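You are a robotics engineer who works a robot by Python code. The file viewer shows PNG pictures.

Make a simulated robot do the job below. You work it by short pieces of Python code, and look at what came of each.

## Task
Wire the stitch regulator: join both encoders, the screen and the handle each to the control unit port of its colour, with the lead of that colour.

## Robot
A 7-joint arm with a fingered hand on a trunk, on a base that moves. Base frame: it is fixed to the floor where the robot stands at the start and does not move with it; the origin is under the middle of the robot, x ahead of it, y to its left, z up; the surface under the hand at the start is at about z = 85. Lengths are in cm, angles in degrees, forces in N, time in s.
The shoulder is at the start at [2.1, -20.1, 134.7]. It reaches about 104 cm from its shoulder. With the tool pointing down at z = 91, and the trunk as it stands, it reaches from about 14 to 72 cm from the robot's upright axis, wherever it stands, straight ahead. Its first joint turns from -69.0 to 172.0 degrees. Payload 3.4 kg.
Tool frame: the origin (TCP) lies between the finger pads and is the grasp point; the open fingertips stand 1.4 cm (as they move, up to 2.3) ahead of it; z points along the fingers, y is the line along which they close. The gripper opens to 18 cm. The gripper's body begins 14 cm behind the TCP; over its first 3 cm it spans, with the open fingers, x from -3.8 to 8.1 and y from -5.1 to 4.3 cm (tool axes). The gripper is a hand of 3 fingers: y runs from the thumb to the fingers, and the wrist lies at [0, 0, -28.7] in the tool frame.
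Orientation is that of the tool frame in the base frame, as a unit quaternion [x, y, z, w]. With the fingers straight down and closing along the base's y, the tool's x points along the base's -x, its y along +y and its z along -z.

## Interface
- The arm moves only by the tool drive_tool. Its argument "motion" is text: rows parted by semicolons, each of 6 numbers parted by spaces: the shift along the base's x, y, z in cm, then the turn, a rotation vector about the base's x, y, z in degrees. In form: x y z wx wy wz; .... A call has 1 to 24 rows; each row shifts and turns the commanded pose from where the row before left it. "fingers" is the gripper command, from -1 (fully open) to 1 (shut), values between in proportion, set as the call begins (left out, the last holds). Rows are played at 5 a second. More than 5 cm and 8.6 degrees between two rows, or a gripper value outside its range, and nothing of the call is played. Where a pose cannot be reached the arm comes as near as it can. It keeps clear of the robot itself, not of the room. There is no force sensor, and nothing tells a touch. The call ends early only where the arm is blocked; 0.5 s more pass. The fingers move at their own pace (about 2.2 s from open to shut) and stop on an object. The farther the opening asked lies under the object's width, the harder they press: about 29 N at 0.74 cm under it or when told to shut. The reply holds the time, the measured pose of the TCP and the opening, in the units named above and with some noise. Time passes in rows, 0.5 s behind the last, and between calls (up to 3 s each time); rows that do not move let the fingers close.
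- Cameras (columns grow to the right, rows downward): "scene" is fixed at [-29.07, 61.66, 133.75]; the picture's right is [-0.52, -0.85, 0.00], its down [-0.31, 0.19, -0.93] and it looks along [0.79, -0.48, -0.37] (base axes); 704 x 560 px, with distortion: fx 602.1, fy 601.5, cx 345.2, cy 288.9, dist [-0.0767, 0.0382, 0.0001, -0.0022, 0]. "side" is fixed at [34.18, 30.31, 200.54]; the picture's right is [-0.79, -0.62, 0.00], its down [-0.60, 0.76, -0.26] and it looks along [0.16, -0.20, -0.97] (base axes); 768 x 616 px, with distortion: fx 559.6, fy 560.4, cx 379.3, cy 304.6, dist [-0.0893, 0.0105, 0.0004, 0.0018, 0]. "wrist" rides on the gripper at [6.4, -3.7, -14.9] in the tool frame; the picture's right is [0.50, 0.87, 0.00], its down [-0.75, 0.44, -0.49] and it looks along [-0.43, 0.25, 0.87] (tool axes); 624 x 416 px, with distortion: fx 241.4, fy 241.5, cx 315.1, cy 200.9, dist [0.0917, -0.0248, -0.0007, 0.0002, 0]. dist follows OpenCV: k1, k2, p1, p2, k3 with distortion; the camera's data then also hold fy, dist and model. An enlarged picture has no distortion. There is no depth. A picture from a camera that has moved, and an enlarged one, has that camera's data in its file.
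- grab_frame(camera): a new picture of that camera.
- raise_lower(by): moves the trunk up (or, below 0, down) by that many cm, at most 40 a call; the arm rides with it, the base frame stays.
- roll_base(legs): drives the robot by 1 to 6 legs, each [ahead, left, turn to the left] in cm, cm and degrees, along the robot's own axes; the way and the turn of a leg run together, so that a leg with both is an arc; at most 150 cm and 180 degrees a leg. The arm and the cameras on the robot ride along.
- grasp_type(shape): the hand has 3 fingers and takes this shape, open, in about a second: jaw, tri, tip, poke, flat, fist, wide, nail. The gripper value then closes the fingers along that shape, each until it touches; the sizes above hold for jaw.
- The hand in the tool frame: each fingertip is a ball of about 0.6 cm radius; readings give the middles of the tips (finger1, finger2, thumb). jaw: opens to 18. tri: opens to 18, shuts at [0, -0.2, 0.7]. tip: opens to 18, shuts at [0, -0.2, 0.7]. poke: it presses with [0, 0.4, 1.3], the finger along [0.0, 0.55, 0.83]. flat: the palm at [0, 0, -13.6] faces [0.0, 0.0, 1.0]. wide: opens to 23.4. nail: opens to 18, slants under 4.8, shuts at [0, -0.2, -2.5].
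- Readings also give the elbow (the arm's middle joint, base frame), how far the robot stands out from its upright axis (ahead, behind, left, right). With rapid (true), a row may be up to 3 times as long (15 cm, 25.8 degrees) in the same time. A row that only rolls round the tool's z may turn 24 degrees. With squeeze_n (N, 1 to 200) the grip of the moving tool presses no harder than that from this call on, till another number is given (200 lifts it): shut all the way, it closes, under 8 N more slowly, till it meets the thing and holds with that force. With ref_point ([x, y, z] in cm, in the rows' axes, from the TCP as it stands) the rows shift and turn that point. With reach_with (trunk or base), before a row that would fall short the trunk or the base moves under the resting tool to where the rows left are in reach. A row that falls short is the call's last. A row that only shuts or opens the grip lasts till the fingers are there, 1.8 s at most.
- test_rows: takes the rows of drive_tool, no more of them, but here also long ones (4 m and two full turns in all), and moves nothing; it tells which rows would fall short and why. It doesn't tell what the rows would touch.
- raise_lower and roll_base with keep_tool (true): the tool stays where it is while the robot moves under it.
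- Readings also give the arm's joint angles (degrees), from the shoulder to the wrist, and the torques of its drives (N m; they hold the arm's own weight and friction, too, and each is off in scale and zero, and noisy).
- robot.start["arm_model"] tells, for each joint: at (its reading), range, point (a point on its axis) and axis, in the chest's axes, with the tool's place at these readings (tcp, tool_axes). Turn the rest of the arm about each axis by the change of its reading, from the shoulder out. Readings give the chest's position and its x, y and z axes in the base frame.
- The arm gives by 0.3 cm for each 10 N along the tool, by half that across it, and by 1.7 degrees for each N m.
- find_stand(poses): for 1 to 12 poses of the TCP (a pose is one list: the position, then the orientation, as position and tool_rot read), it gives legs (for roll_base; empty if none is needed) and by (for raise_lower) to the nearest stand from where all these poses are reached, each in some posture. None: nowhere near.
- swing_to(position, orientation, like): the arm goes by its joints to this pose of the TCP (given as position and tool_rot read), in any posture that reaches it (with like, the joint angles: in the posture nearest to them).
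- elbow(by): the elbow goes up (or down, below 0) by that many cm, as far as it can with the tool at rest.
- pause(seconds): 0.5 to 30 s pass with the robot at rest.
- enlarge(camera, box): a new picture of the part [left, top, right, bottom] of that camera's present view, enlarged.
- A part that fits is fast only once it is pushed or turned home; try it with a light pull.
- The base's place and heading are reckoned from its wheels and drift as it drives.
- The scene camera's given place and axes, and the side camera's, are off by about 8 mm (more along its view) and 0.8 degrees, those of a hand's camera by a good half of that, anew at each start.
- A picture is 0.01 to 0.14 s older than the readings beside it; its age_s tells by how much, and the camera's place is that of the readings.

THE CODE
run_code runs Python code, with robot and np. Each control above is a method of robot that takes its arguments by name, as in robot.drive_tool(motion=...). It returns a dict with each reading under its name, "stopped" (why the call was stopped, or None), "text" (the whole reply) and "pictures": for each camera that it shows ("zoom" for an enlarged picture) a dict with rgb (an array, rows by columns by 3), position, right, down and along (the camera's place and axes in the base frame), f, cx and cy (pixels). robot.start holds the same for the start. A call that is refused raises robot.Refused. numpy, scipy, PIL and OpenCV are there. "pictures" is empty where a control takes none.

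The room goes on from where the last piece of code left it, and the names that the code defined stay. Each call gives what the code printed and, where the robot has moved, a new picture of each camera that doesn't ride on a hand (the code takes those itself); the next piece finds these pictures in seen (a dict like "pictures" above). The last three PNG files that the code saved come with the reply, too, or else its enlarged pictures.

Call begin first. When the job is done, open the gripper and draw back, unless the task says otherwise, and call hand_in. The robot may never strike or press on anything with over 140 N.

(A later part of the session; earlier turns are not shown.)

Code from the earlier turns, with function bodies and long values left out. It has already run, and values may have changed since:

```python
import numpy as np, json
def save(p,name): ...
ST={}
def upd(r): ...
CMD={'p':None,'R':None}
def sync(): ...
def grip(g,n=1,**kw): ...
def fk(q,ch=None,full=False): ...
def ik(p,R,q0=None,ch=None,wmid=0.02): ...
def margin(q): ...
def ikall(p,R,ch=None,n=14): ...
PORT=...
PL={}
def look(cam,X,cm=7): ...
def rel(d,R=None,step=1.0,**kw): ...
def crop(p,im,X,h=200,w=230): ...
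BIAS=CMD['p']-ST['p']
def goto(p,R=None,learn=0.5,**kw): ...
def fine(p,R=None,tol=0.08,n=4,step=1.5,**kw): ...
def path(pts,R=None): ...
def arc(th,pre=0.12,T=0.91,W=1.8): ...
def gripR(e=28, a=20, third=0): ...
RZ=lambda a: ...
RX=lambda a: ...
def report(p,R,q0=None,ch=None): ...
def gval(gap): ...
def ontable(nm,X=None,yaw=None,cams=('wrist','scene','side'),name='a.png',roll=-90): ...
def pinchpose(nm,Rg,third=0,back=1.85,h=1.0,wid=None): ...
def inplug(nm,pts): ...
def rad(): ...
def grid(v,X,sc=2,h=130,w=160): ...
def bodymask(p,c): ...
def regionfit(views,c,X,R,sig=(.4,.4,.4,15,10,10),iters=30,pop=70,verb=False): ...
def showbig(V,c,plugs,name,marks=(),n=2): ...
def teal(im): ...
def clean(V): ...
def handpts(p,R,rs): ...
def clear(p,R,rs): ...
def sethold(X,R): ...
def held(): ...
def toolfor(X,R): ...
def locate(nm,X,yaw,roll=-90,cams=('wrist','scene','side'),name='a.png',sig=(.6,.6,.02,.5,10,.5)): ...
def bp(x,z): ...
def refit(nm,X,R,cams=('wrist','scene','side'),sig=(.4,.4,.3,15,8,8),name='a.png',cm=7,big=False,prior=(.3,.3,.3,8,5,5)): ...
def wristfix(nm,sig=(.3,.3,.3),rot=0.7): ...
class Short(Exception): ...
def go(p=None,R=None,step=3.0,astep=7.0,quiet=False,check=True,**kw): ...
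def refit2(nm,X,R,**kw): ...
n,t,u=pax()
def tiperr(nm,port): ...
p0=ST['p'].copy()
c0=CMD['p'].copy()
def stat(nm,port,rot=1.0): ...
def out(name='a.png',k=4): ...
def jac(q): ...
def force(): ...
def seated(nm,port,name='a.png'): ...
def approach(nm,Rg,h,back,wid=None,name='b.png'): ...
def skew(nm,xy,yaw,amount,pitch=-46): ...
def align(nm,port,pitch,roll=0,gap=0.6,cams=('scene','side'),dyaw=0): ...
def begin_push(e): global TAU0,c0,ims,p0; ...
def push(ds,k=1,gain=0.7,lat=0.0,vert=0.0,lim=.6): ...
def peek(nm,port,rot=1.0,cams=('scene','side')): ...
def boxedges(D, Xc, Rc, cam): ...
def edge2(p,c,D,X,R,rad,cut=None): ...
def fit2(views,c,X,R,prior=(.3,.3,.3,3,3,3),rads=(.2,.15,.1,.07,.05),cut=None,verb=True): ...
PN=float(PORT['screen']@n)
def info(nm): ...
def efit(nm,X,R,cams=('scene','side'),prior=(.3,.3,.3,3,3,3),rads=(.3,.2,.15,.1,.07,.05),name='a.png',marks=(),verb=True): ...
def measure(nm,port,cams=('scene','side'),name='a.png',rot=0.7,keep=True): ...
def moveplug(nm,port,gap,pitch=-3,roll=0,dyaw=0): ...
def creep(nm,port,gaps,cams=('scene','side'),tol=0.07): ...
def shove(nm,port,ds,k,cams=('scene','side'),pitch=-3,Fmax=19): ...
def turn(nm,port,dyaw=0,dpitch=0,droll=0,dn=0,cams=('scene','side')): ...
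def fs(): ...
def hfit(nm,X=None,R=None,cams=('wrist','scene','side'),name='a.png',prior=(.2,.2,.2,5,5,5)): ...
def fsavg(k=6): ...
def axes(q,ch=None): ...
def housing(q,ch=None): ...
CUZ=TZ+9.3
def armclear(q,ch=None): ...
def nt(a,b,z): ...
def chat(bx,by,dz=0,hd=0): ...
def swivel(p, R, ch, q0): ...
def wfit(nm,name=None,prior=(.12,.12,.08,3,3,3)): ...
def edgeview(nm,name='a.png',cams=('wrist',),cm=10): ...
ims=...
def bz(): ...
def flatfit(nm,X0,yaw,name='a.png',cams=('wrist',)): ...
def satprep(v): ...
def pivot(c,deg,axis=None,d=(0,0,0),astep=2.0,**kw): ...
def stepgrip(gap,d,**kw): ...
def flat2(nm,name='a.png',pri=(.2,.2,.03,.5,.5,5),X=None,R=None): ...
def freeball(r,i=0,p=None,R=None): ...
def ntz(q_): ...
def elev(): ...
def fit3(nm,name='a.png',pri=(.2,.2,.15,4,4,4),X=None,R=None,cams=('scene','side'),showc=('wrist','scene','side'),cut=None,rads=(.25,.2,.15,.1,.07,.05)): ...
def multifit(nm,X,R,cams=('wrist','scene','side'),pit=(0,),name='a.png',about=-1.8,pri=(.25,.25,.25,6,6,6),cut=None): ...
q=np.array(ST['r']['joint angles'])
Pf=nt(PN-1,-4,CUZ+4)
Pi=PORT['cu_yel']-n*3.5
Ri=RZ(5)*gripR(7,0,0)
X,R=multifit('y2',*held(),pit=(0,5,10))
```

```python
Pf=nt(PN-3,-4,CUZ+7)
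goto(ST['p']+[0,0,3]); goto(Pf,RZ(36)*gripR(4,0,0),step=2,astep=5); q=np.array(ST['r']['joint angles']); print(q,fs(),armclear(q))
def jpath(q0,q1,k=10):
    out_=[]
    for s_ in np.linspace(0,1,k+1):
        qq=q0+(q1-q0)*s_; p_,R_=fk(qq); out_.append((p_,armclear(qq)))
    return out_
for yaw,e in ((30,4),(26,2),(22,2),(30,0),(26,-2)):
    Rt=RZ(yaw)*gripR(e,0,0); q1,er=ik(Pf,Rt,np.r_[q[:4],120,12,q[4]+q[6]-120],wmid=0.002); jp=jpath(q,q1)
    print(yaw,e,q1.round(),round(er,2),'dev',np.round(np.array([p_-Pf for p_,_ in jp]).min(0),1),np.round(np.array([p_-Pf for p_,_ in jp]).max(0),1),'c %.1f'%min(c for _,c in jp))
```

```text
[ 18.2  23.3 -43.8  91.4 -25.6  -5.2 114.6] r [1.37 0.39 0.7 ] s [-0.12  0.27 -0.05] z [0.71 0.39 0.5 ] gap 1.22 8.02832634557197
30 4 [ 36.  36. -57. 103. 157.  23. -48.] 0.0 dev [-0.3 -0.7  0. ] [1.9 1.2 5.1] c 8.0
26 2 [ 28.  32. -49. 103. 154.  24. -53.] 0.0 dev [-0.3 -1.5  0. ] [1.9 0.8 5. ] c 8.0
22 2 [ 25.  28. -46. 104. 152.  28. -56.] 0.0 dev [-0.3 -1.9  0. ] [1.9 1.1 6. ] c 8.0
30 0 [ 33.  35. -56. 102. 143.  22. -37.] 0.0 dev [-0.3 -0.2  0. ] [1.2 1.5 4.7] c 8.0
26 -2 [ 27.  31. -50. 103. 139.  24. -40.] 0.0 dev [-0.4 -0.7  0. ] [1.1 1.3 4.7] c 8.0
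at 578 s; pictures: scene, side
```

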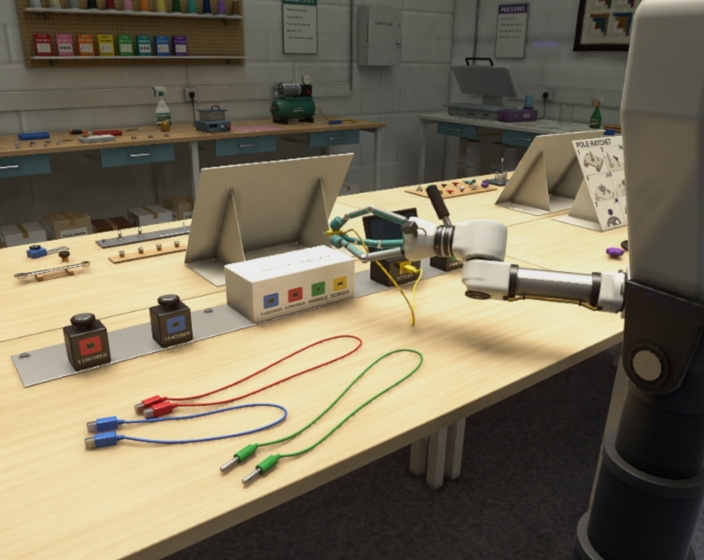

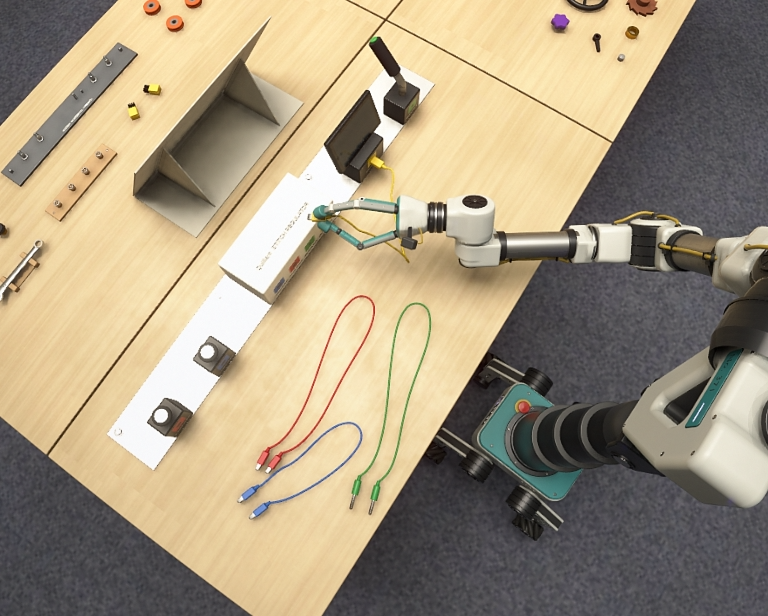

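```python
def swing(p,R,like):
    r=upd(robot.swing_to(position=[float(x) for x in p],orientation=[float(x) for x in R.as_quat()],like=[float(x) for x in like])); sync(); BIAS[:]=0
    print('swing',r['position'],r['joint angles'],r['stopped']); return r
swing(Pf,RZ(28)*gripR(-2,0,0),[19,24,-44,96,125,16,-30]); print(fs(),ST['r']['elbow'],armclear(np.array(ST['r']['joint angles'])))
X,R=multifit('y2',*held(),pit=(0,),cams=('scene','side')); sethold(X,R)
```

```text
Traceback (most recent call last):
  File "code136", line 4, in <module>
    swing(Pf,RZ(28)*gripR(-2,0,0),[19,24,-44,96,125,16,-30]); print(fs(),ST['r']['elbow'],armclear(np.array(ST['r']['joint angles'])))
    ~~~~~^^^^^^^^^^^^^^^^^^^^^^^^^^^^^^^^^^^^^^^^^^^^^^^^^^^
  File "code136", line 2, in swing
    r=upd(robot.swing_to(position=[float(x) for x in p],orientation=[float(x) for x in R.as_quat()],like=[float(x) for x in like])); sync(); BIAS[:]=0
          ~~~~~~~~~~~~~~^^^^^^^^^^^^^^^^^^^^^^^^^^^^^^^^^^^^^^^^^^^^^^^^^^^^^^^^^^^^^^^^^^^^^^^^^^^^^^^^^^^^^^^^^^^^^^^^^^^^^^^^^^
Refused: it found no way there; nothing moved
at 578 s; pictures: scene, side
```

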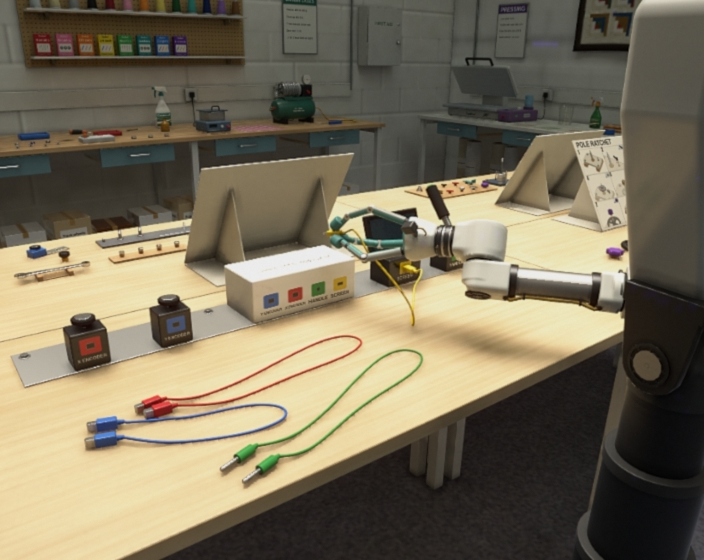

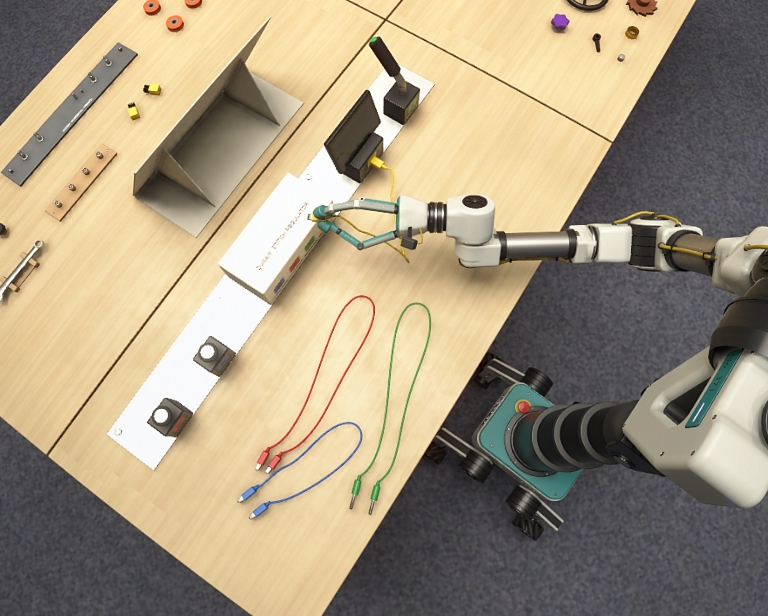

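```python
q=np.array(ST['r']['joint angles']); done=False
for dz,yaw,e in ((2,26,-2),(4,22,0),(5,15,2)):
    Pn=Pf+[-1,0,dz]; Rt=RZ(yaw)*gripR(e,0,0); q1,er=ik(Pn,Rt,np.r_[q[:4],125,15,-35],wmid=0.002); jp=jpath(q,q1)
    print(q1.round(),er,np.round(np.array([p_-Pf for p_,_ in jp]).min(0),1),np.round(np.array([p_-Pf for p_,_ in jp]).max(0),1))
    try:
        swing(Pn,Rt,q1); done=True; break
    except robot.Refused as ex: print('refused',ex)
print(fs(),ST['r']['elbow'],armclear(np.array(ST['r']['joint angles'])))
```

```text
[ 32.  35. -57. 107. 140.  30. -36.] 0.000423330141699262 [-1.2 -0.2  0.1] [0.2 2.6 8.2]
refused it found no way there; nothing moved
[ 25.  29. -44. 109. 155.  30. -60.] 9.241768267720686e-05 [-1.  -2.4  0.1] [1.3 1.  9.1]
refused it found no way there; nothing moved
[ 23.  24. -41. 111. 155.  40. -66.] 0.00047439094965651303 [-1.  -3.5  0.1] [ 1.5  1.9 12.8]
refused it found no way there; nothing moved
r [1.37 0.39 0.7 ] s [-0.12  0.27 -0.05] z [0.71 0.39 0.5 ] gap 1.22 [15.58, -33.23, 101.59] 8.02832634557197
at 578 s; pictures: scene, side
```

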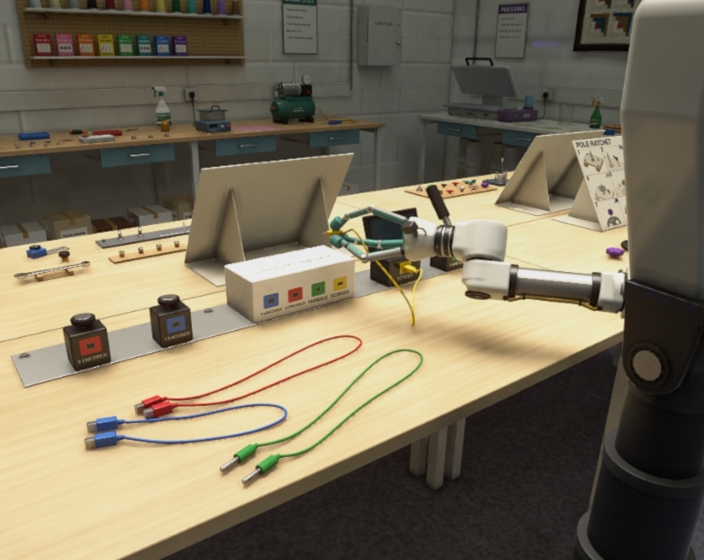

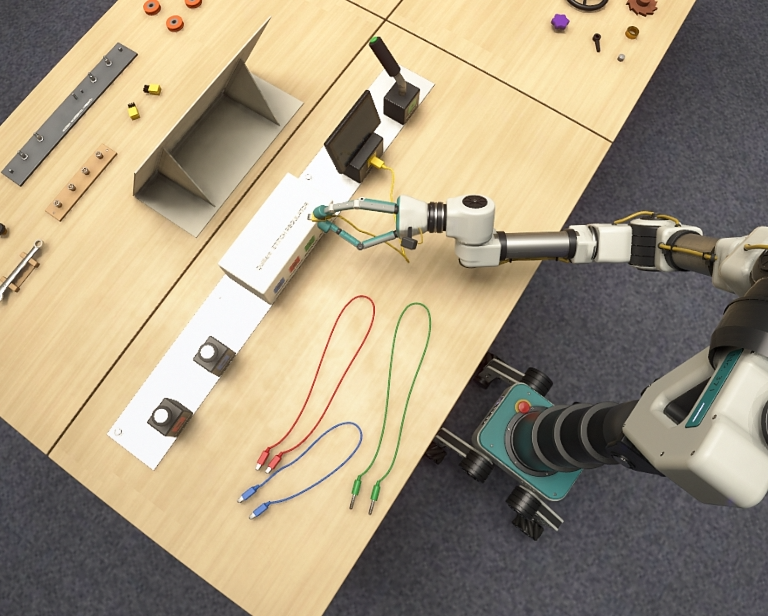

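```python
def J(): return np.array(ST['r']['joint angles'])
def ye(R=None):
    z=(ST['R'] if R is None else R).apply([0,0,1]); return np.round([np.degrees(np.arctan2(z[1],z[0])),np.degrees(np.arcsin(-z[2]))],1)
for yaw,e in ((40,18),(52,18),(62,12),(66,4)):
    goto(Pf,RZ(yaw)*gripR(e,0,0),astep=4); print(yaw,e,J().round(),ST['r']['elbow'],'c %.1f'%armclear(J()))
```

```text
40 18 [ 42.  39. -72.  99.  -7. -20. 122.] [24.09, -41.85, 111.78] c 14.8
52 18 [ 53.  42. -83.  94.   3.  -2. 119.] [26.74, -43.69, 116.69] c 15.1
62 12 [ 54.  41. -85.  83.   5.  18. 115.] [27.5, -42.85, 116.8] c 12.2
66 4 [ 50.  37. -81.  74.   8.  31. 109.] [27.08, -40.96, 114.4] c 8.7
at 583 s; pictures: scene, side
```

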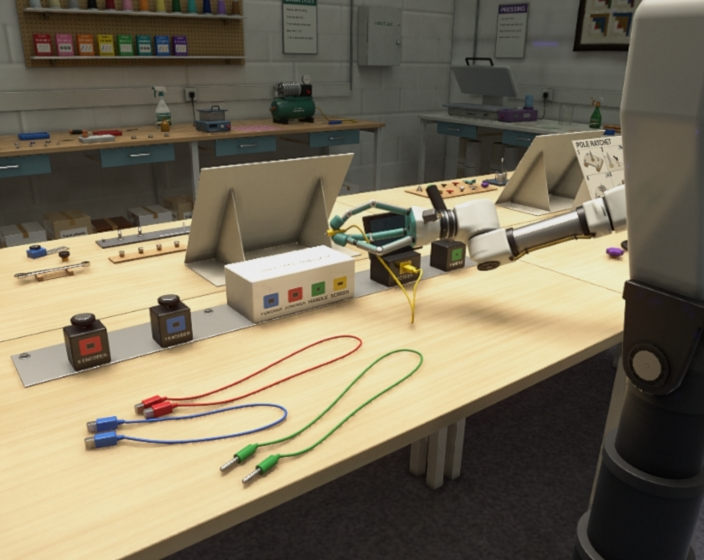

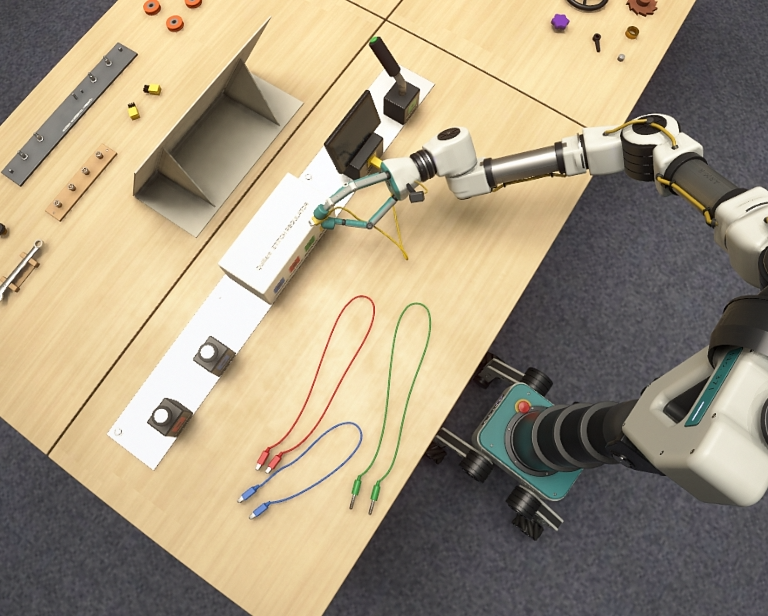

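```python
Pg=Pf+[-2,0,7]
for yaw,e in ((60,-6),(50,-14),(40,-18),(30,-18),(20,-16),(10,-10)):
    goto(Pg,RZ(yaw)*gripR(e,0,0),astep=5); print(yaw,e,J().round(),ST['r']['elbow'],'c %.1f'%armclear(J()))
    if J()[5]<8: break
```

```text
60 -6 [ 38.  38. -65.  88.  11.  23.  99.] [22.77, -41.97, 110.74] c 11.3
50 -14 [ 23.  29. -49.  91.  12.  20.  85.] [17.65, -36.39, 104.02] c 9.1
40 -18 [ 14.  18. -37.  92.   9.  16.  73.] [13.37, -30.07, 99.3] c 8.7
30 -18 [  7.   6. -29.  95.   4.  10.  64.] [9.21, -22.56, 96.94] c 9.8
20 -16 [  1.  -8. -21.  97.  -2.   5.  55.] [6.12, -13.49, 97.2] c 10.8
at 590 s; pictures: scene, side
```

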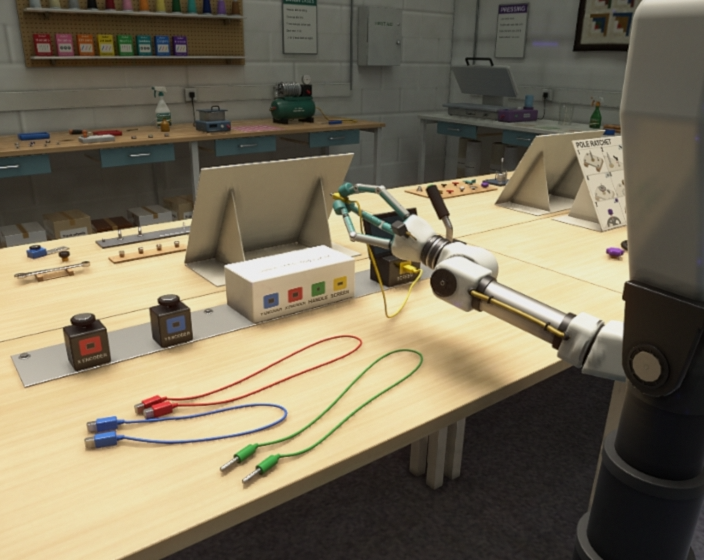

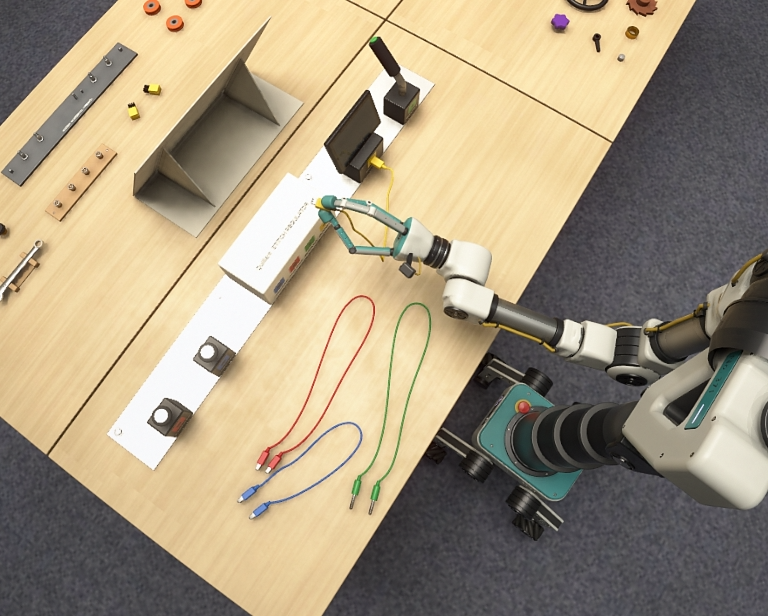

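```python
for (dn,z,yaw,e) in ((-6,104,14,-8),(-6.5,99,9,0),(-6.5,95,7,4),(-6.5,92,7,5)):
    goto(nt(PN+dn,-6.5,z),RZ(yaw)*gripR(e,0,0),astep=4,step=2); print(yaw,e,J().round(),ST['r']['elbow'],'c %.1f'%armclear(J()))
    if armclear(J())<3: break
print(fs())
X,R=multifit('y2',*held(),pit=(0,),cams=('scene','side')); sethold(X,R)
```

```text
Traceback (most recent call last):
  File "code140", line 2, in <module>
    goto(nt(PN+dn,-6.5,z),RZ(yaw)*gripR(e,0,0),astep=4,step=2); print(yaw,e,J().round(),ST['r']['elbow'],'c %.1f'%armclear(J()))
    ~~~~^^^^^^^^^^^^^^^^^^^^^^^^^^^^^^^^^^^^^^^^^^^^^^^^^^^^^^
  File "code25", line 15, in goto
    kw.setdefault('quiet',True); r=go(np.array(p,float)+BIAS,R,**kw); e=CMD['p']-ST['p']-BIAS
                                   ~~^^^^^^^^^^^^^^^^^^^^^^^^^^^^^^^
  File "code51", line 8, in go
    if 'every row is in reach' not in t: raise Short(t[:400])
                                         ^^^^^^^^^^^^^^^^^^^^
Short: would fall short: row 3 (row 3: the arm would meet the robot's body; short by 1.8 cm and 3.0 degrees; another posture of the arm reaches the last pose; with reach_with the robot looks for a place from which the rows are in reach)
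fingertips at the last pose, as now bent (base frame): [[67.2, -0.4, 105.5], [67.4, -0.8, 103.8], [67.1, 0.1, 103.8]]
at 590 s; pictures: scene, side
```

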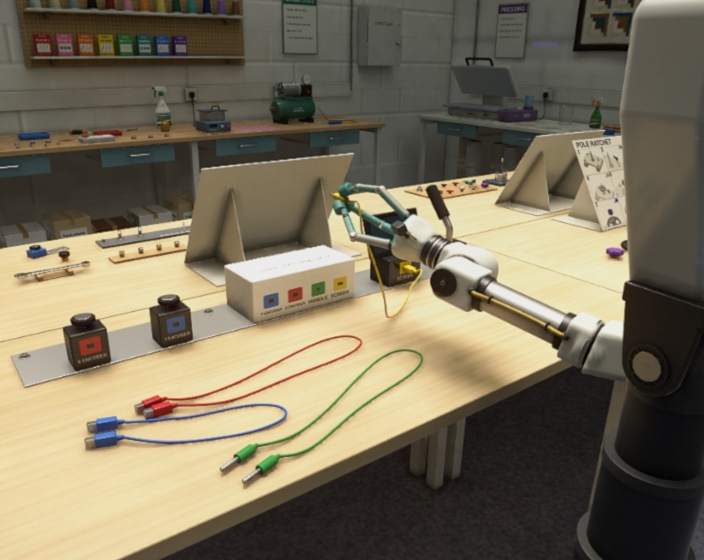

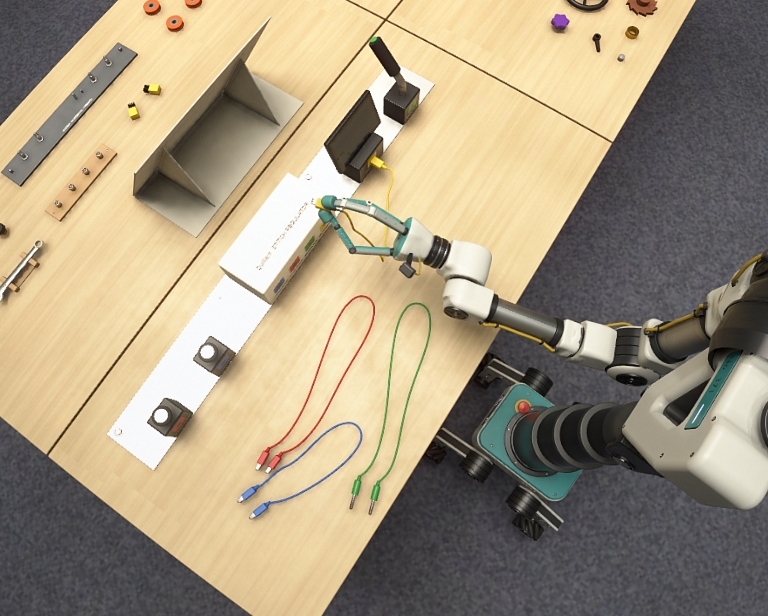

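```python
def elb(by):
    r=upd(robot.elbow(by=by)); print('elbow',r['elbow'],J().round(),'c %.1f'%armclear(J()),r['stopped'],'tcp moved',(ST['p']-CMD['p']+BIAS).round(2))
goto(Pg,RZ(36)*gripR(-18,0,0),astep=5); print(J().round(),ST['r']['elbow'])
elb(6); elb(5)
```

```text
[ 11.  14. -34.  95.   8.  13.  68.] [11.54, -27.2, 98.23]
elbow [17.22, -37.39, 104.01] [ 23.  30. -50. 104.  81.  19.  12.] c 8.9 None tcp moved [ 0.09 -0.21  0.08]
elbow [21.71, -40.41, 108.72] [ 34.  36. -66. 104.  91.  31.  10.] c 8.8 None tcp moved [ 0.11 -0.21  0.05]
at 595 s; pictures: scene, side
```

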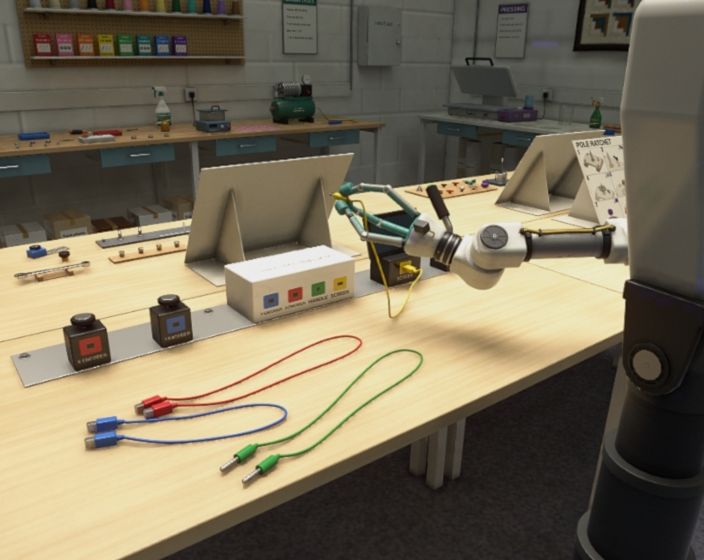

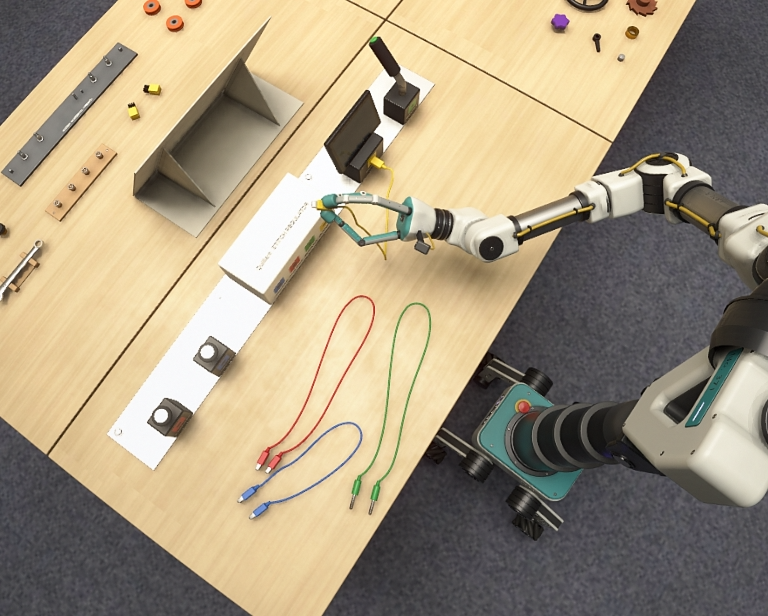

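```python
for (dn,z,yaw,e) in ((-6,103,22,-10),(-6.5,99,12,-2),(-6.5,95,7,4),(-6.5,92,7,5)):
    goto(nt(PN+dn,-6.5,z),RZ(yaw)*gripR(e,0,0),astep=4,step=2); print(yaw,e,J().round(),ST['r']['elbow'],'c %.1f'%armclear(J()))
    if armclear(J())<3: break
print(fs())
X,R=multifit('y2',*held(),pit=(0,),cams=('scene','side')); sethold(X,R)
```

```text
22 -10 [ 29.  35. -63. 108. 115.  39. -18.] [19.56, -39.94, 106.82] c 8.4
12 -2 [ 29.  31. -64. 108. 128.  51. -32.] [19.95, -37.43, 105.47] c 9.0
7 4 [ 28.  27. -63. 104. 133.  56. -36.] [20.11, -34.77, 104.3] c 7.7
7 5 [ 27.  26. -64. 101. 131.  54. -34.] [19.36, -34.29, 103.69] c 5.4
r [1.32 0.37 0.7 ] s [ 0.02  0.33 -0.03] z [0.63 0.51 0.5 ] gap 1.21
0 [-3.96 -6.29 -2.  ] [ 8.2 -9.4 12. ] 91
tips in plug [[-1.96, 0.1, 0.71], [-1.94, -0.39, -1.01], [-1.94, 0.35, -1.08]] tool z in plug [ 0.996 -0.005  0.084]
at 600 s; pictures: scene, side, a.png
```

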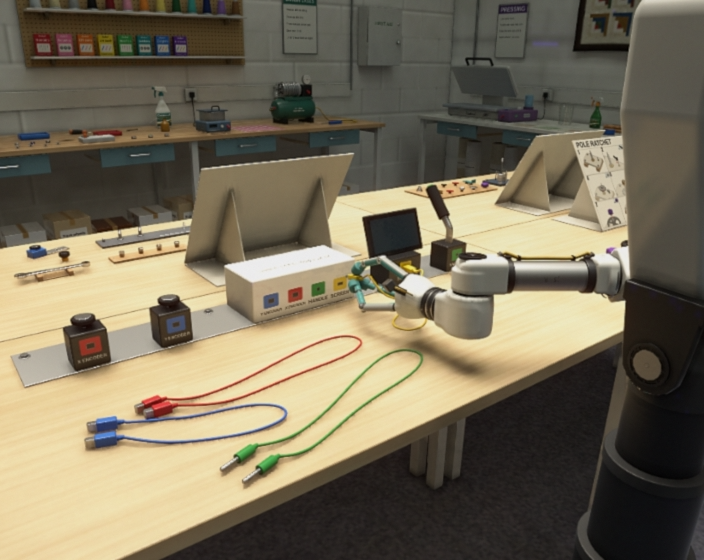

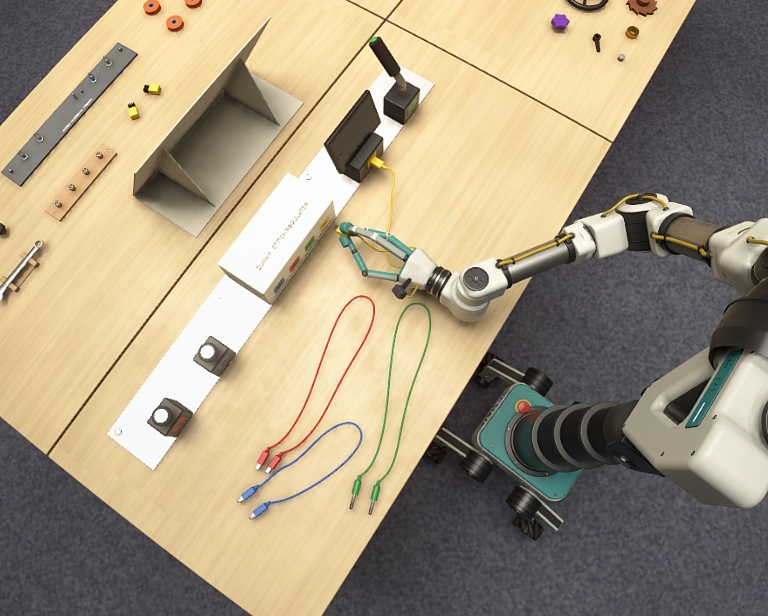

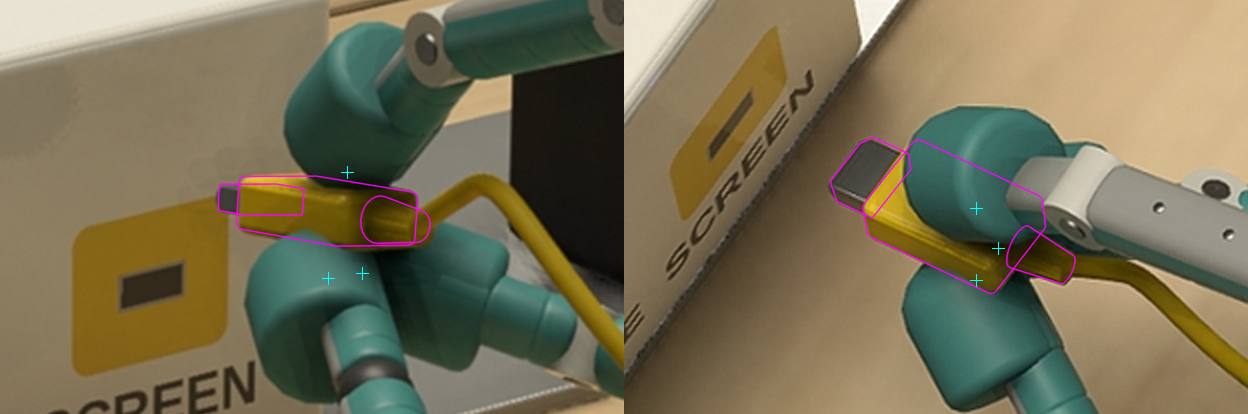

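```python
for cams in (('wrist',),('scene','side'),('wrist','scene','side')):
    X1,R1=multifit('y2',X,R,pit=(0,),cams=cams,name='a.png')
v=look('scene',ST['p']-n*14,32); save(v,'b.png')
```

```text
0 [-4.05 -6.11 -1.98] [15.3 -5.9 10.7] 30
tips in plug [[-1.84, 0.14, 0.81], [-1.94, -0.28, -0.93], [-1.85, 0.47, -0.96]] tool z in plug [ 0.989 -0.14   0.046]
0 [-3.96 -6.28 -2.  ] [ 8.4 -9.3 12.1] 99
tips in plug [[-1.96, 0.1, 0.71], [-1.94, -0.39, -1.01], [-1.94, 0.35, -1.08]] tool z in plug [ 0.997 -0.009  0.083]
0 [-3.95 -6.28 -2.03] [ 8.6 -9.4 13.1] 115
tips in plug [[-1.97, 0.13, 0.74], [-1.95, -0.39, -0.98], [-1.95, 0.35, -1.05]] tool z in plug [ 0.996 -0.012  0.085]
at 600 s; pictures: a.png, b.png
```

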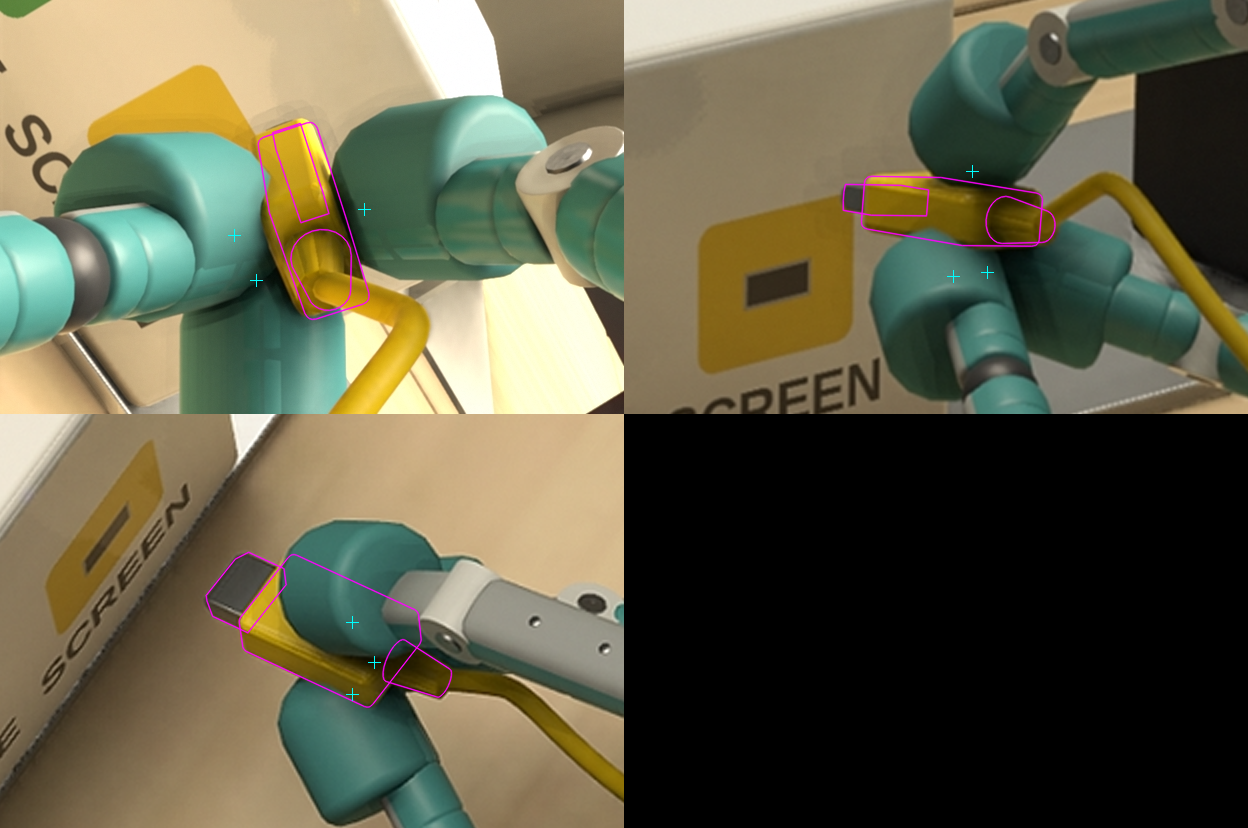

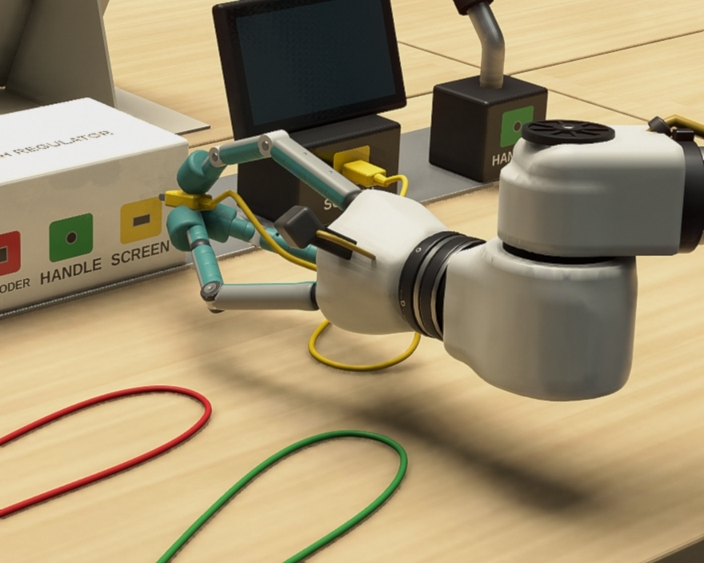

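```python
sethold(X,R)
def aimplug(nm,port,gap,pitch,roll,dyaw=0,dz=0):
    p_,R_=moveplug(nm,port,gap,pitch,roll,dyaw); p_=p_+[0,0,dz]; print('tool',ye(R_),clear(p_,R_,rad())); return p_,R_
p_,R_=aimplug('y2','cu_yel',1.0,-9,7)
goto(p_+[0,0,.8],R_,step=1.0,astep=3); print(J().round(),'c %.1f'%armclear(J()))
fine(p_,n=2,step=.4)
e=measure('y2','cu_yel',rot=1.5)
e=creep('y2','cu_yel',[0.5])
v=look('scene',ST['p']-n*10,26); save(v,'b.png')
```

```text
tool [4.1 4.3] balls [5.09 3.57 3.38] knuckles [10.33  1.76  0.84] cam 6.2 wrist -1.4
[ 28.  22. -64.  94. 128.  55. -35.] c 3.7
fine: err [-0.189  0.069 -0.039] bias [ 0.01  -0.086 -0.023] iters 1
tip-port n,t,z [-1.057  0.104 -0.069] | ypr [ 5.3 -7.9  4.5] | r [1.32 0.49 0.7 ] | pinch [-2.09  0.03 -0.98] n [37, 64]
tip-port n,t,z [-0.457 -0.075  0.058] | ypr [ 5.9 -7.7  5. ] | r [1.32 0.49 0.7 ] | pinch [-1.93 -0.06 -0.94] n [36, 67]
at 603 s; pictures: scene, side, a.png, b.png
```

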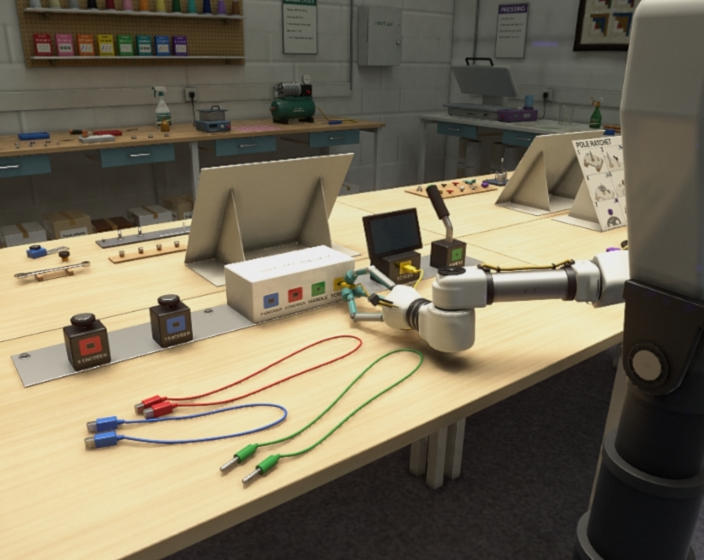

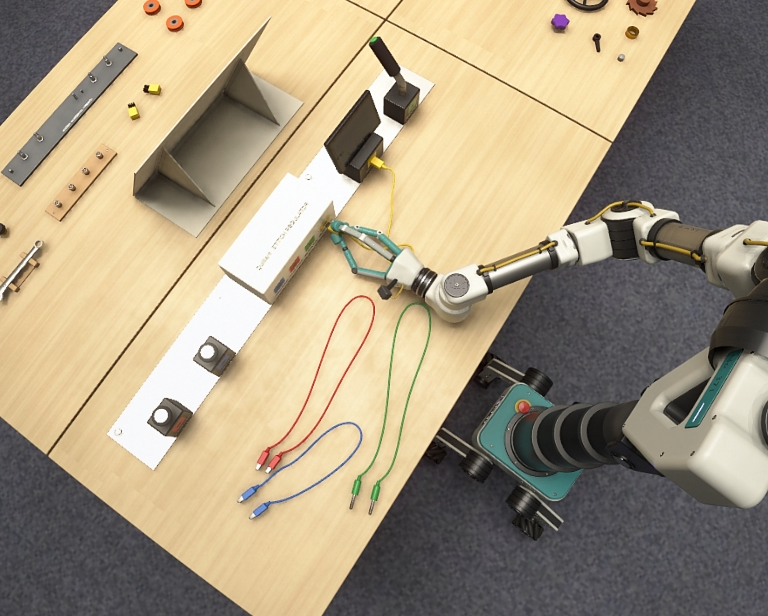

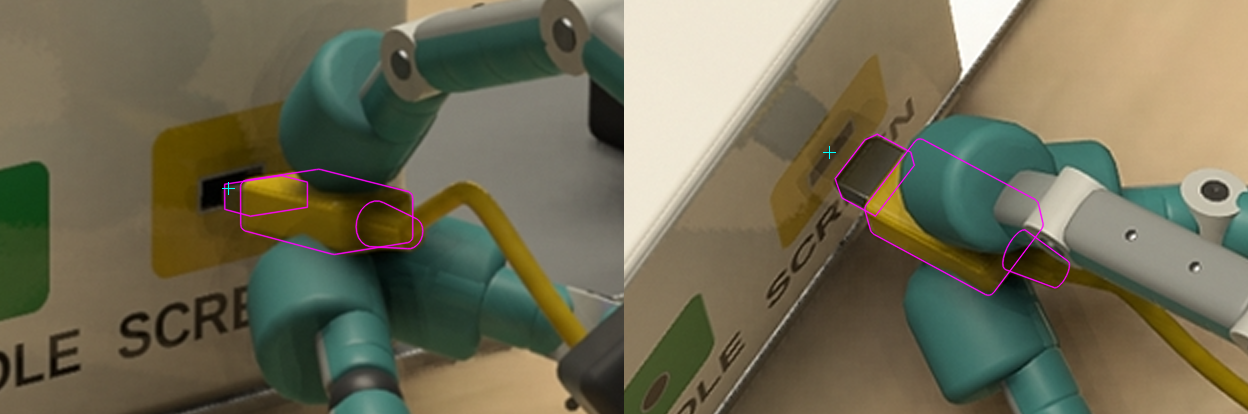

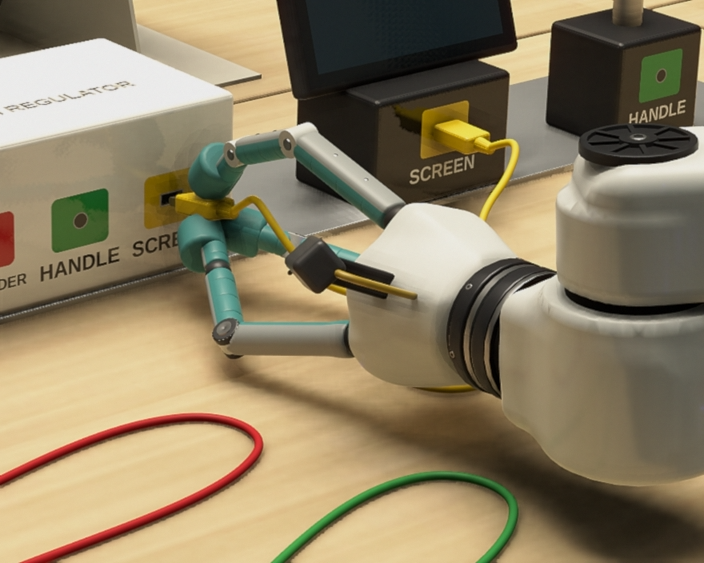

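```python
e=creep('y2','cu_yel',[0.2,0.05])
begin_push(e)
def step_in(nm,port,dn,dt=0,dz=0,cams=('scene','side'),rot=1.5):
    Xp,Rp_=PL[nm]; rel(n*dn+t*dt+u*dz,step=.1); Xh,Rh=held(); sethold((Xp+Xh)/2,Rp_)
    e=measure(nm,port,cams,rot=rot); dc=CMD['p']-c0; dp=ST['p']-p0
    print('    cmd',np.round([dc@n,dc@t,dc[2]],2),'moved',np.round([dp@n,dp@t,dp[2]],2),'F',force(),fs())
    ims.extend([crop(v,v['rgb'],PORT[port]-n,h=100,w=150) for v in ST['V']]); return e
e=step_in('y2','cu_yel',.22,-e[1]*.6,-e[2]*.6)
out('b.png',2)
```

```text
tip-port n,t,z [-0.2    0.011  0.033] | ypr [ 5.9 -7.8  5.3] | r [1.32 0.49 0.7 ] | pinch [-1.88  0.02 -0.95] n [37, 66]
tip-port n,t,z [-0.145  0.052 -0.015] | ypr [ 5.8 -8.2  5.2] | r [1.32 0.49 0.7 ] | pinch [-1.96  0.04 -1.03] n [40, 71]
tip-port n,t,z [0.036 0.14  0.02 ] | ypr [ 8.4 -7.6  6. ] | r [1.32 0.68 0.7 ] | pinch [-1.97  0.06 -0.97] n [41, 53]
    cmd [ 0.07  0.02 -0.01] moved [0.03 0.08 0.14] F [ 2.4  0.6 -0.9] r [1.32 0.53 0.7 ] s [ 0.02  0.42 -0.03] z [0.63 0.54 0.5 ] gap 1.21
at 606 s; pictures: scene, side, a.png, b.png
```

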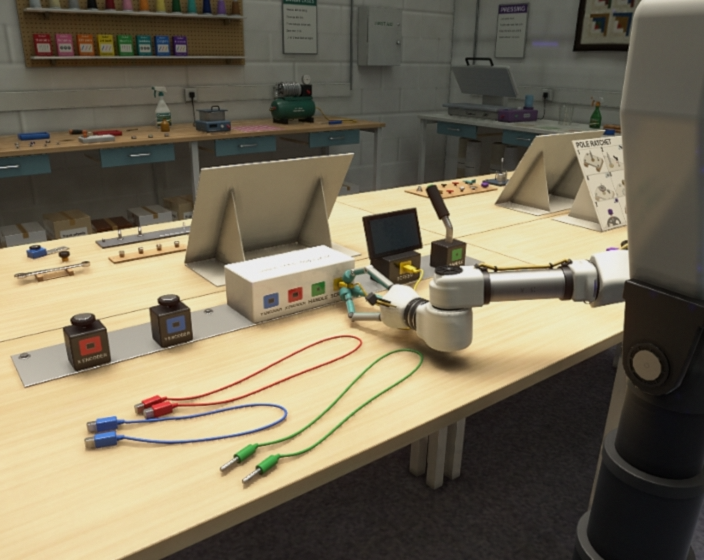

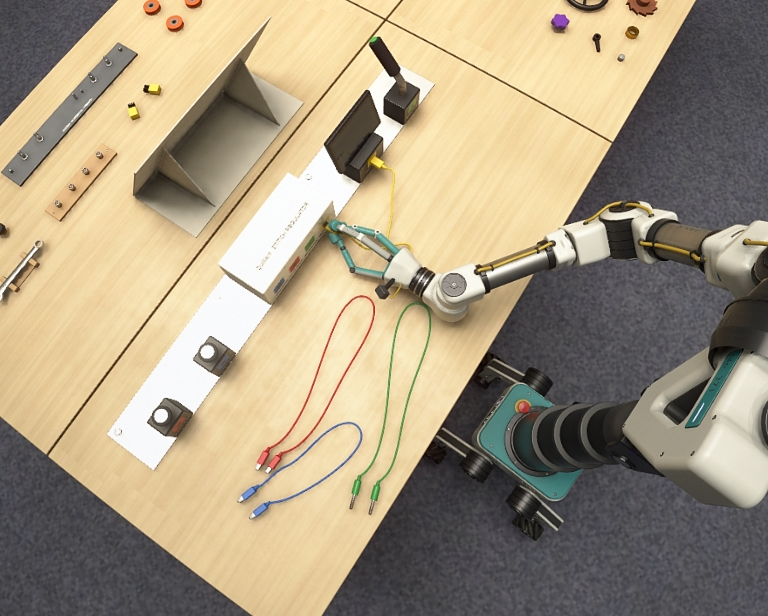

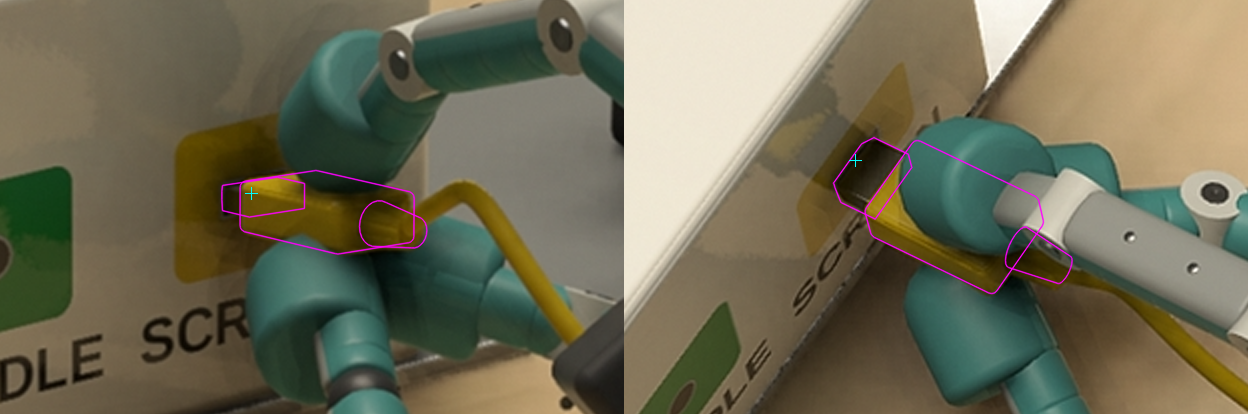

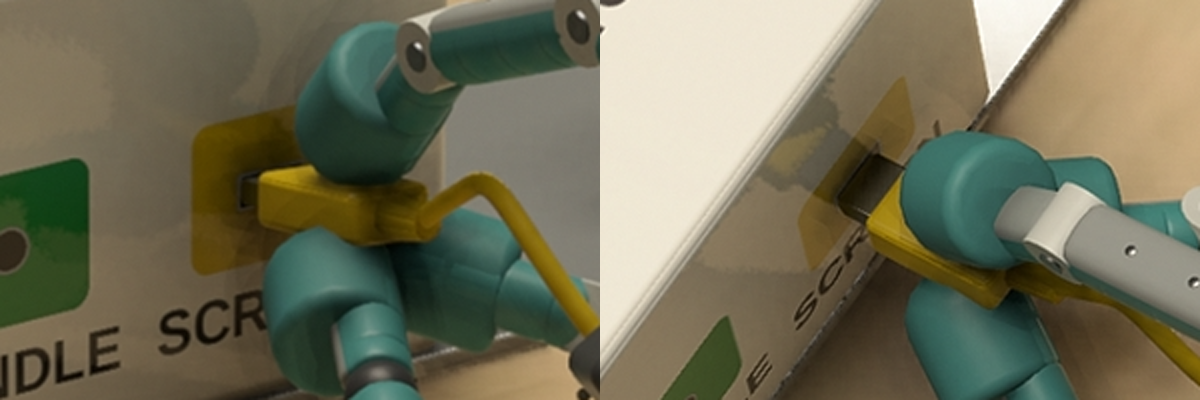

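```python
for i in range(2):
    e=step_in('y2','cu_yel',.22,0,-.08,rot=1.0)
out('b.png',4)
```

```text
tip-port n,t,z [0.141 0.074 0.031] | ypr [10.1 -5.9  6.7] | r [1.25 0.5  0.75] | pinch [-1.98  0.06 -1.02] n [36, 53]
    cmd [ 0.29  0.02 -0.09] moved [ 0.23 -0.12 -0.05] F [ 3.6  0.5 -0.1] r [1.24 0.38 0.75] s [ 0.11  0.32 -0.05] z [0.69 0.48 0.36] gap 1.22
tip-port n,t,z [0.205 0.015 0.027] | ypr [ 8.4 -4.3  8.3] | r [1.23 0.46 0.75] | pinch [-2.05  0.12 -1.  ] n [35, 51]
    cmd [ 0.51  0.02 -0.17] moved [ 0.32  0.   -0.13] F [ 1.7 -0.5 -0.1] r [1.22 0.38 0.75] s [ 0.16  0.26 -0.05] z [0.73 0.32 0.36] gap 1.26
at 608 s; pictures: scene, side, a.png, b.png
```

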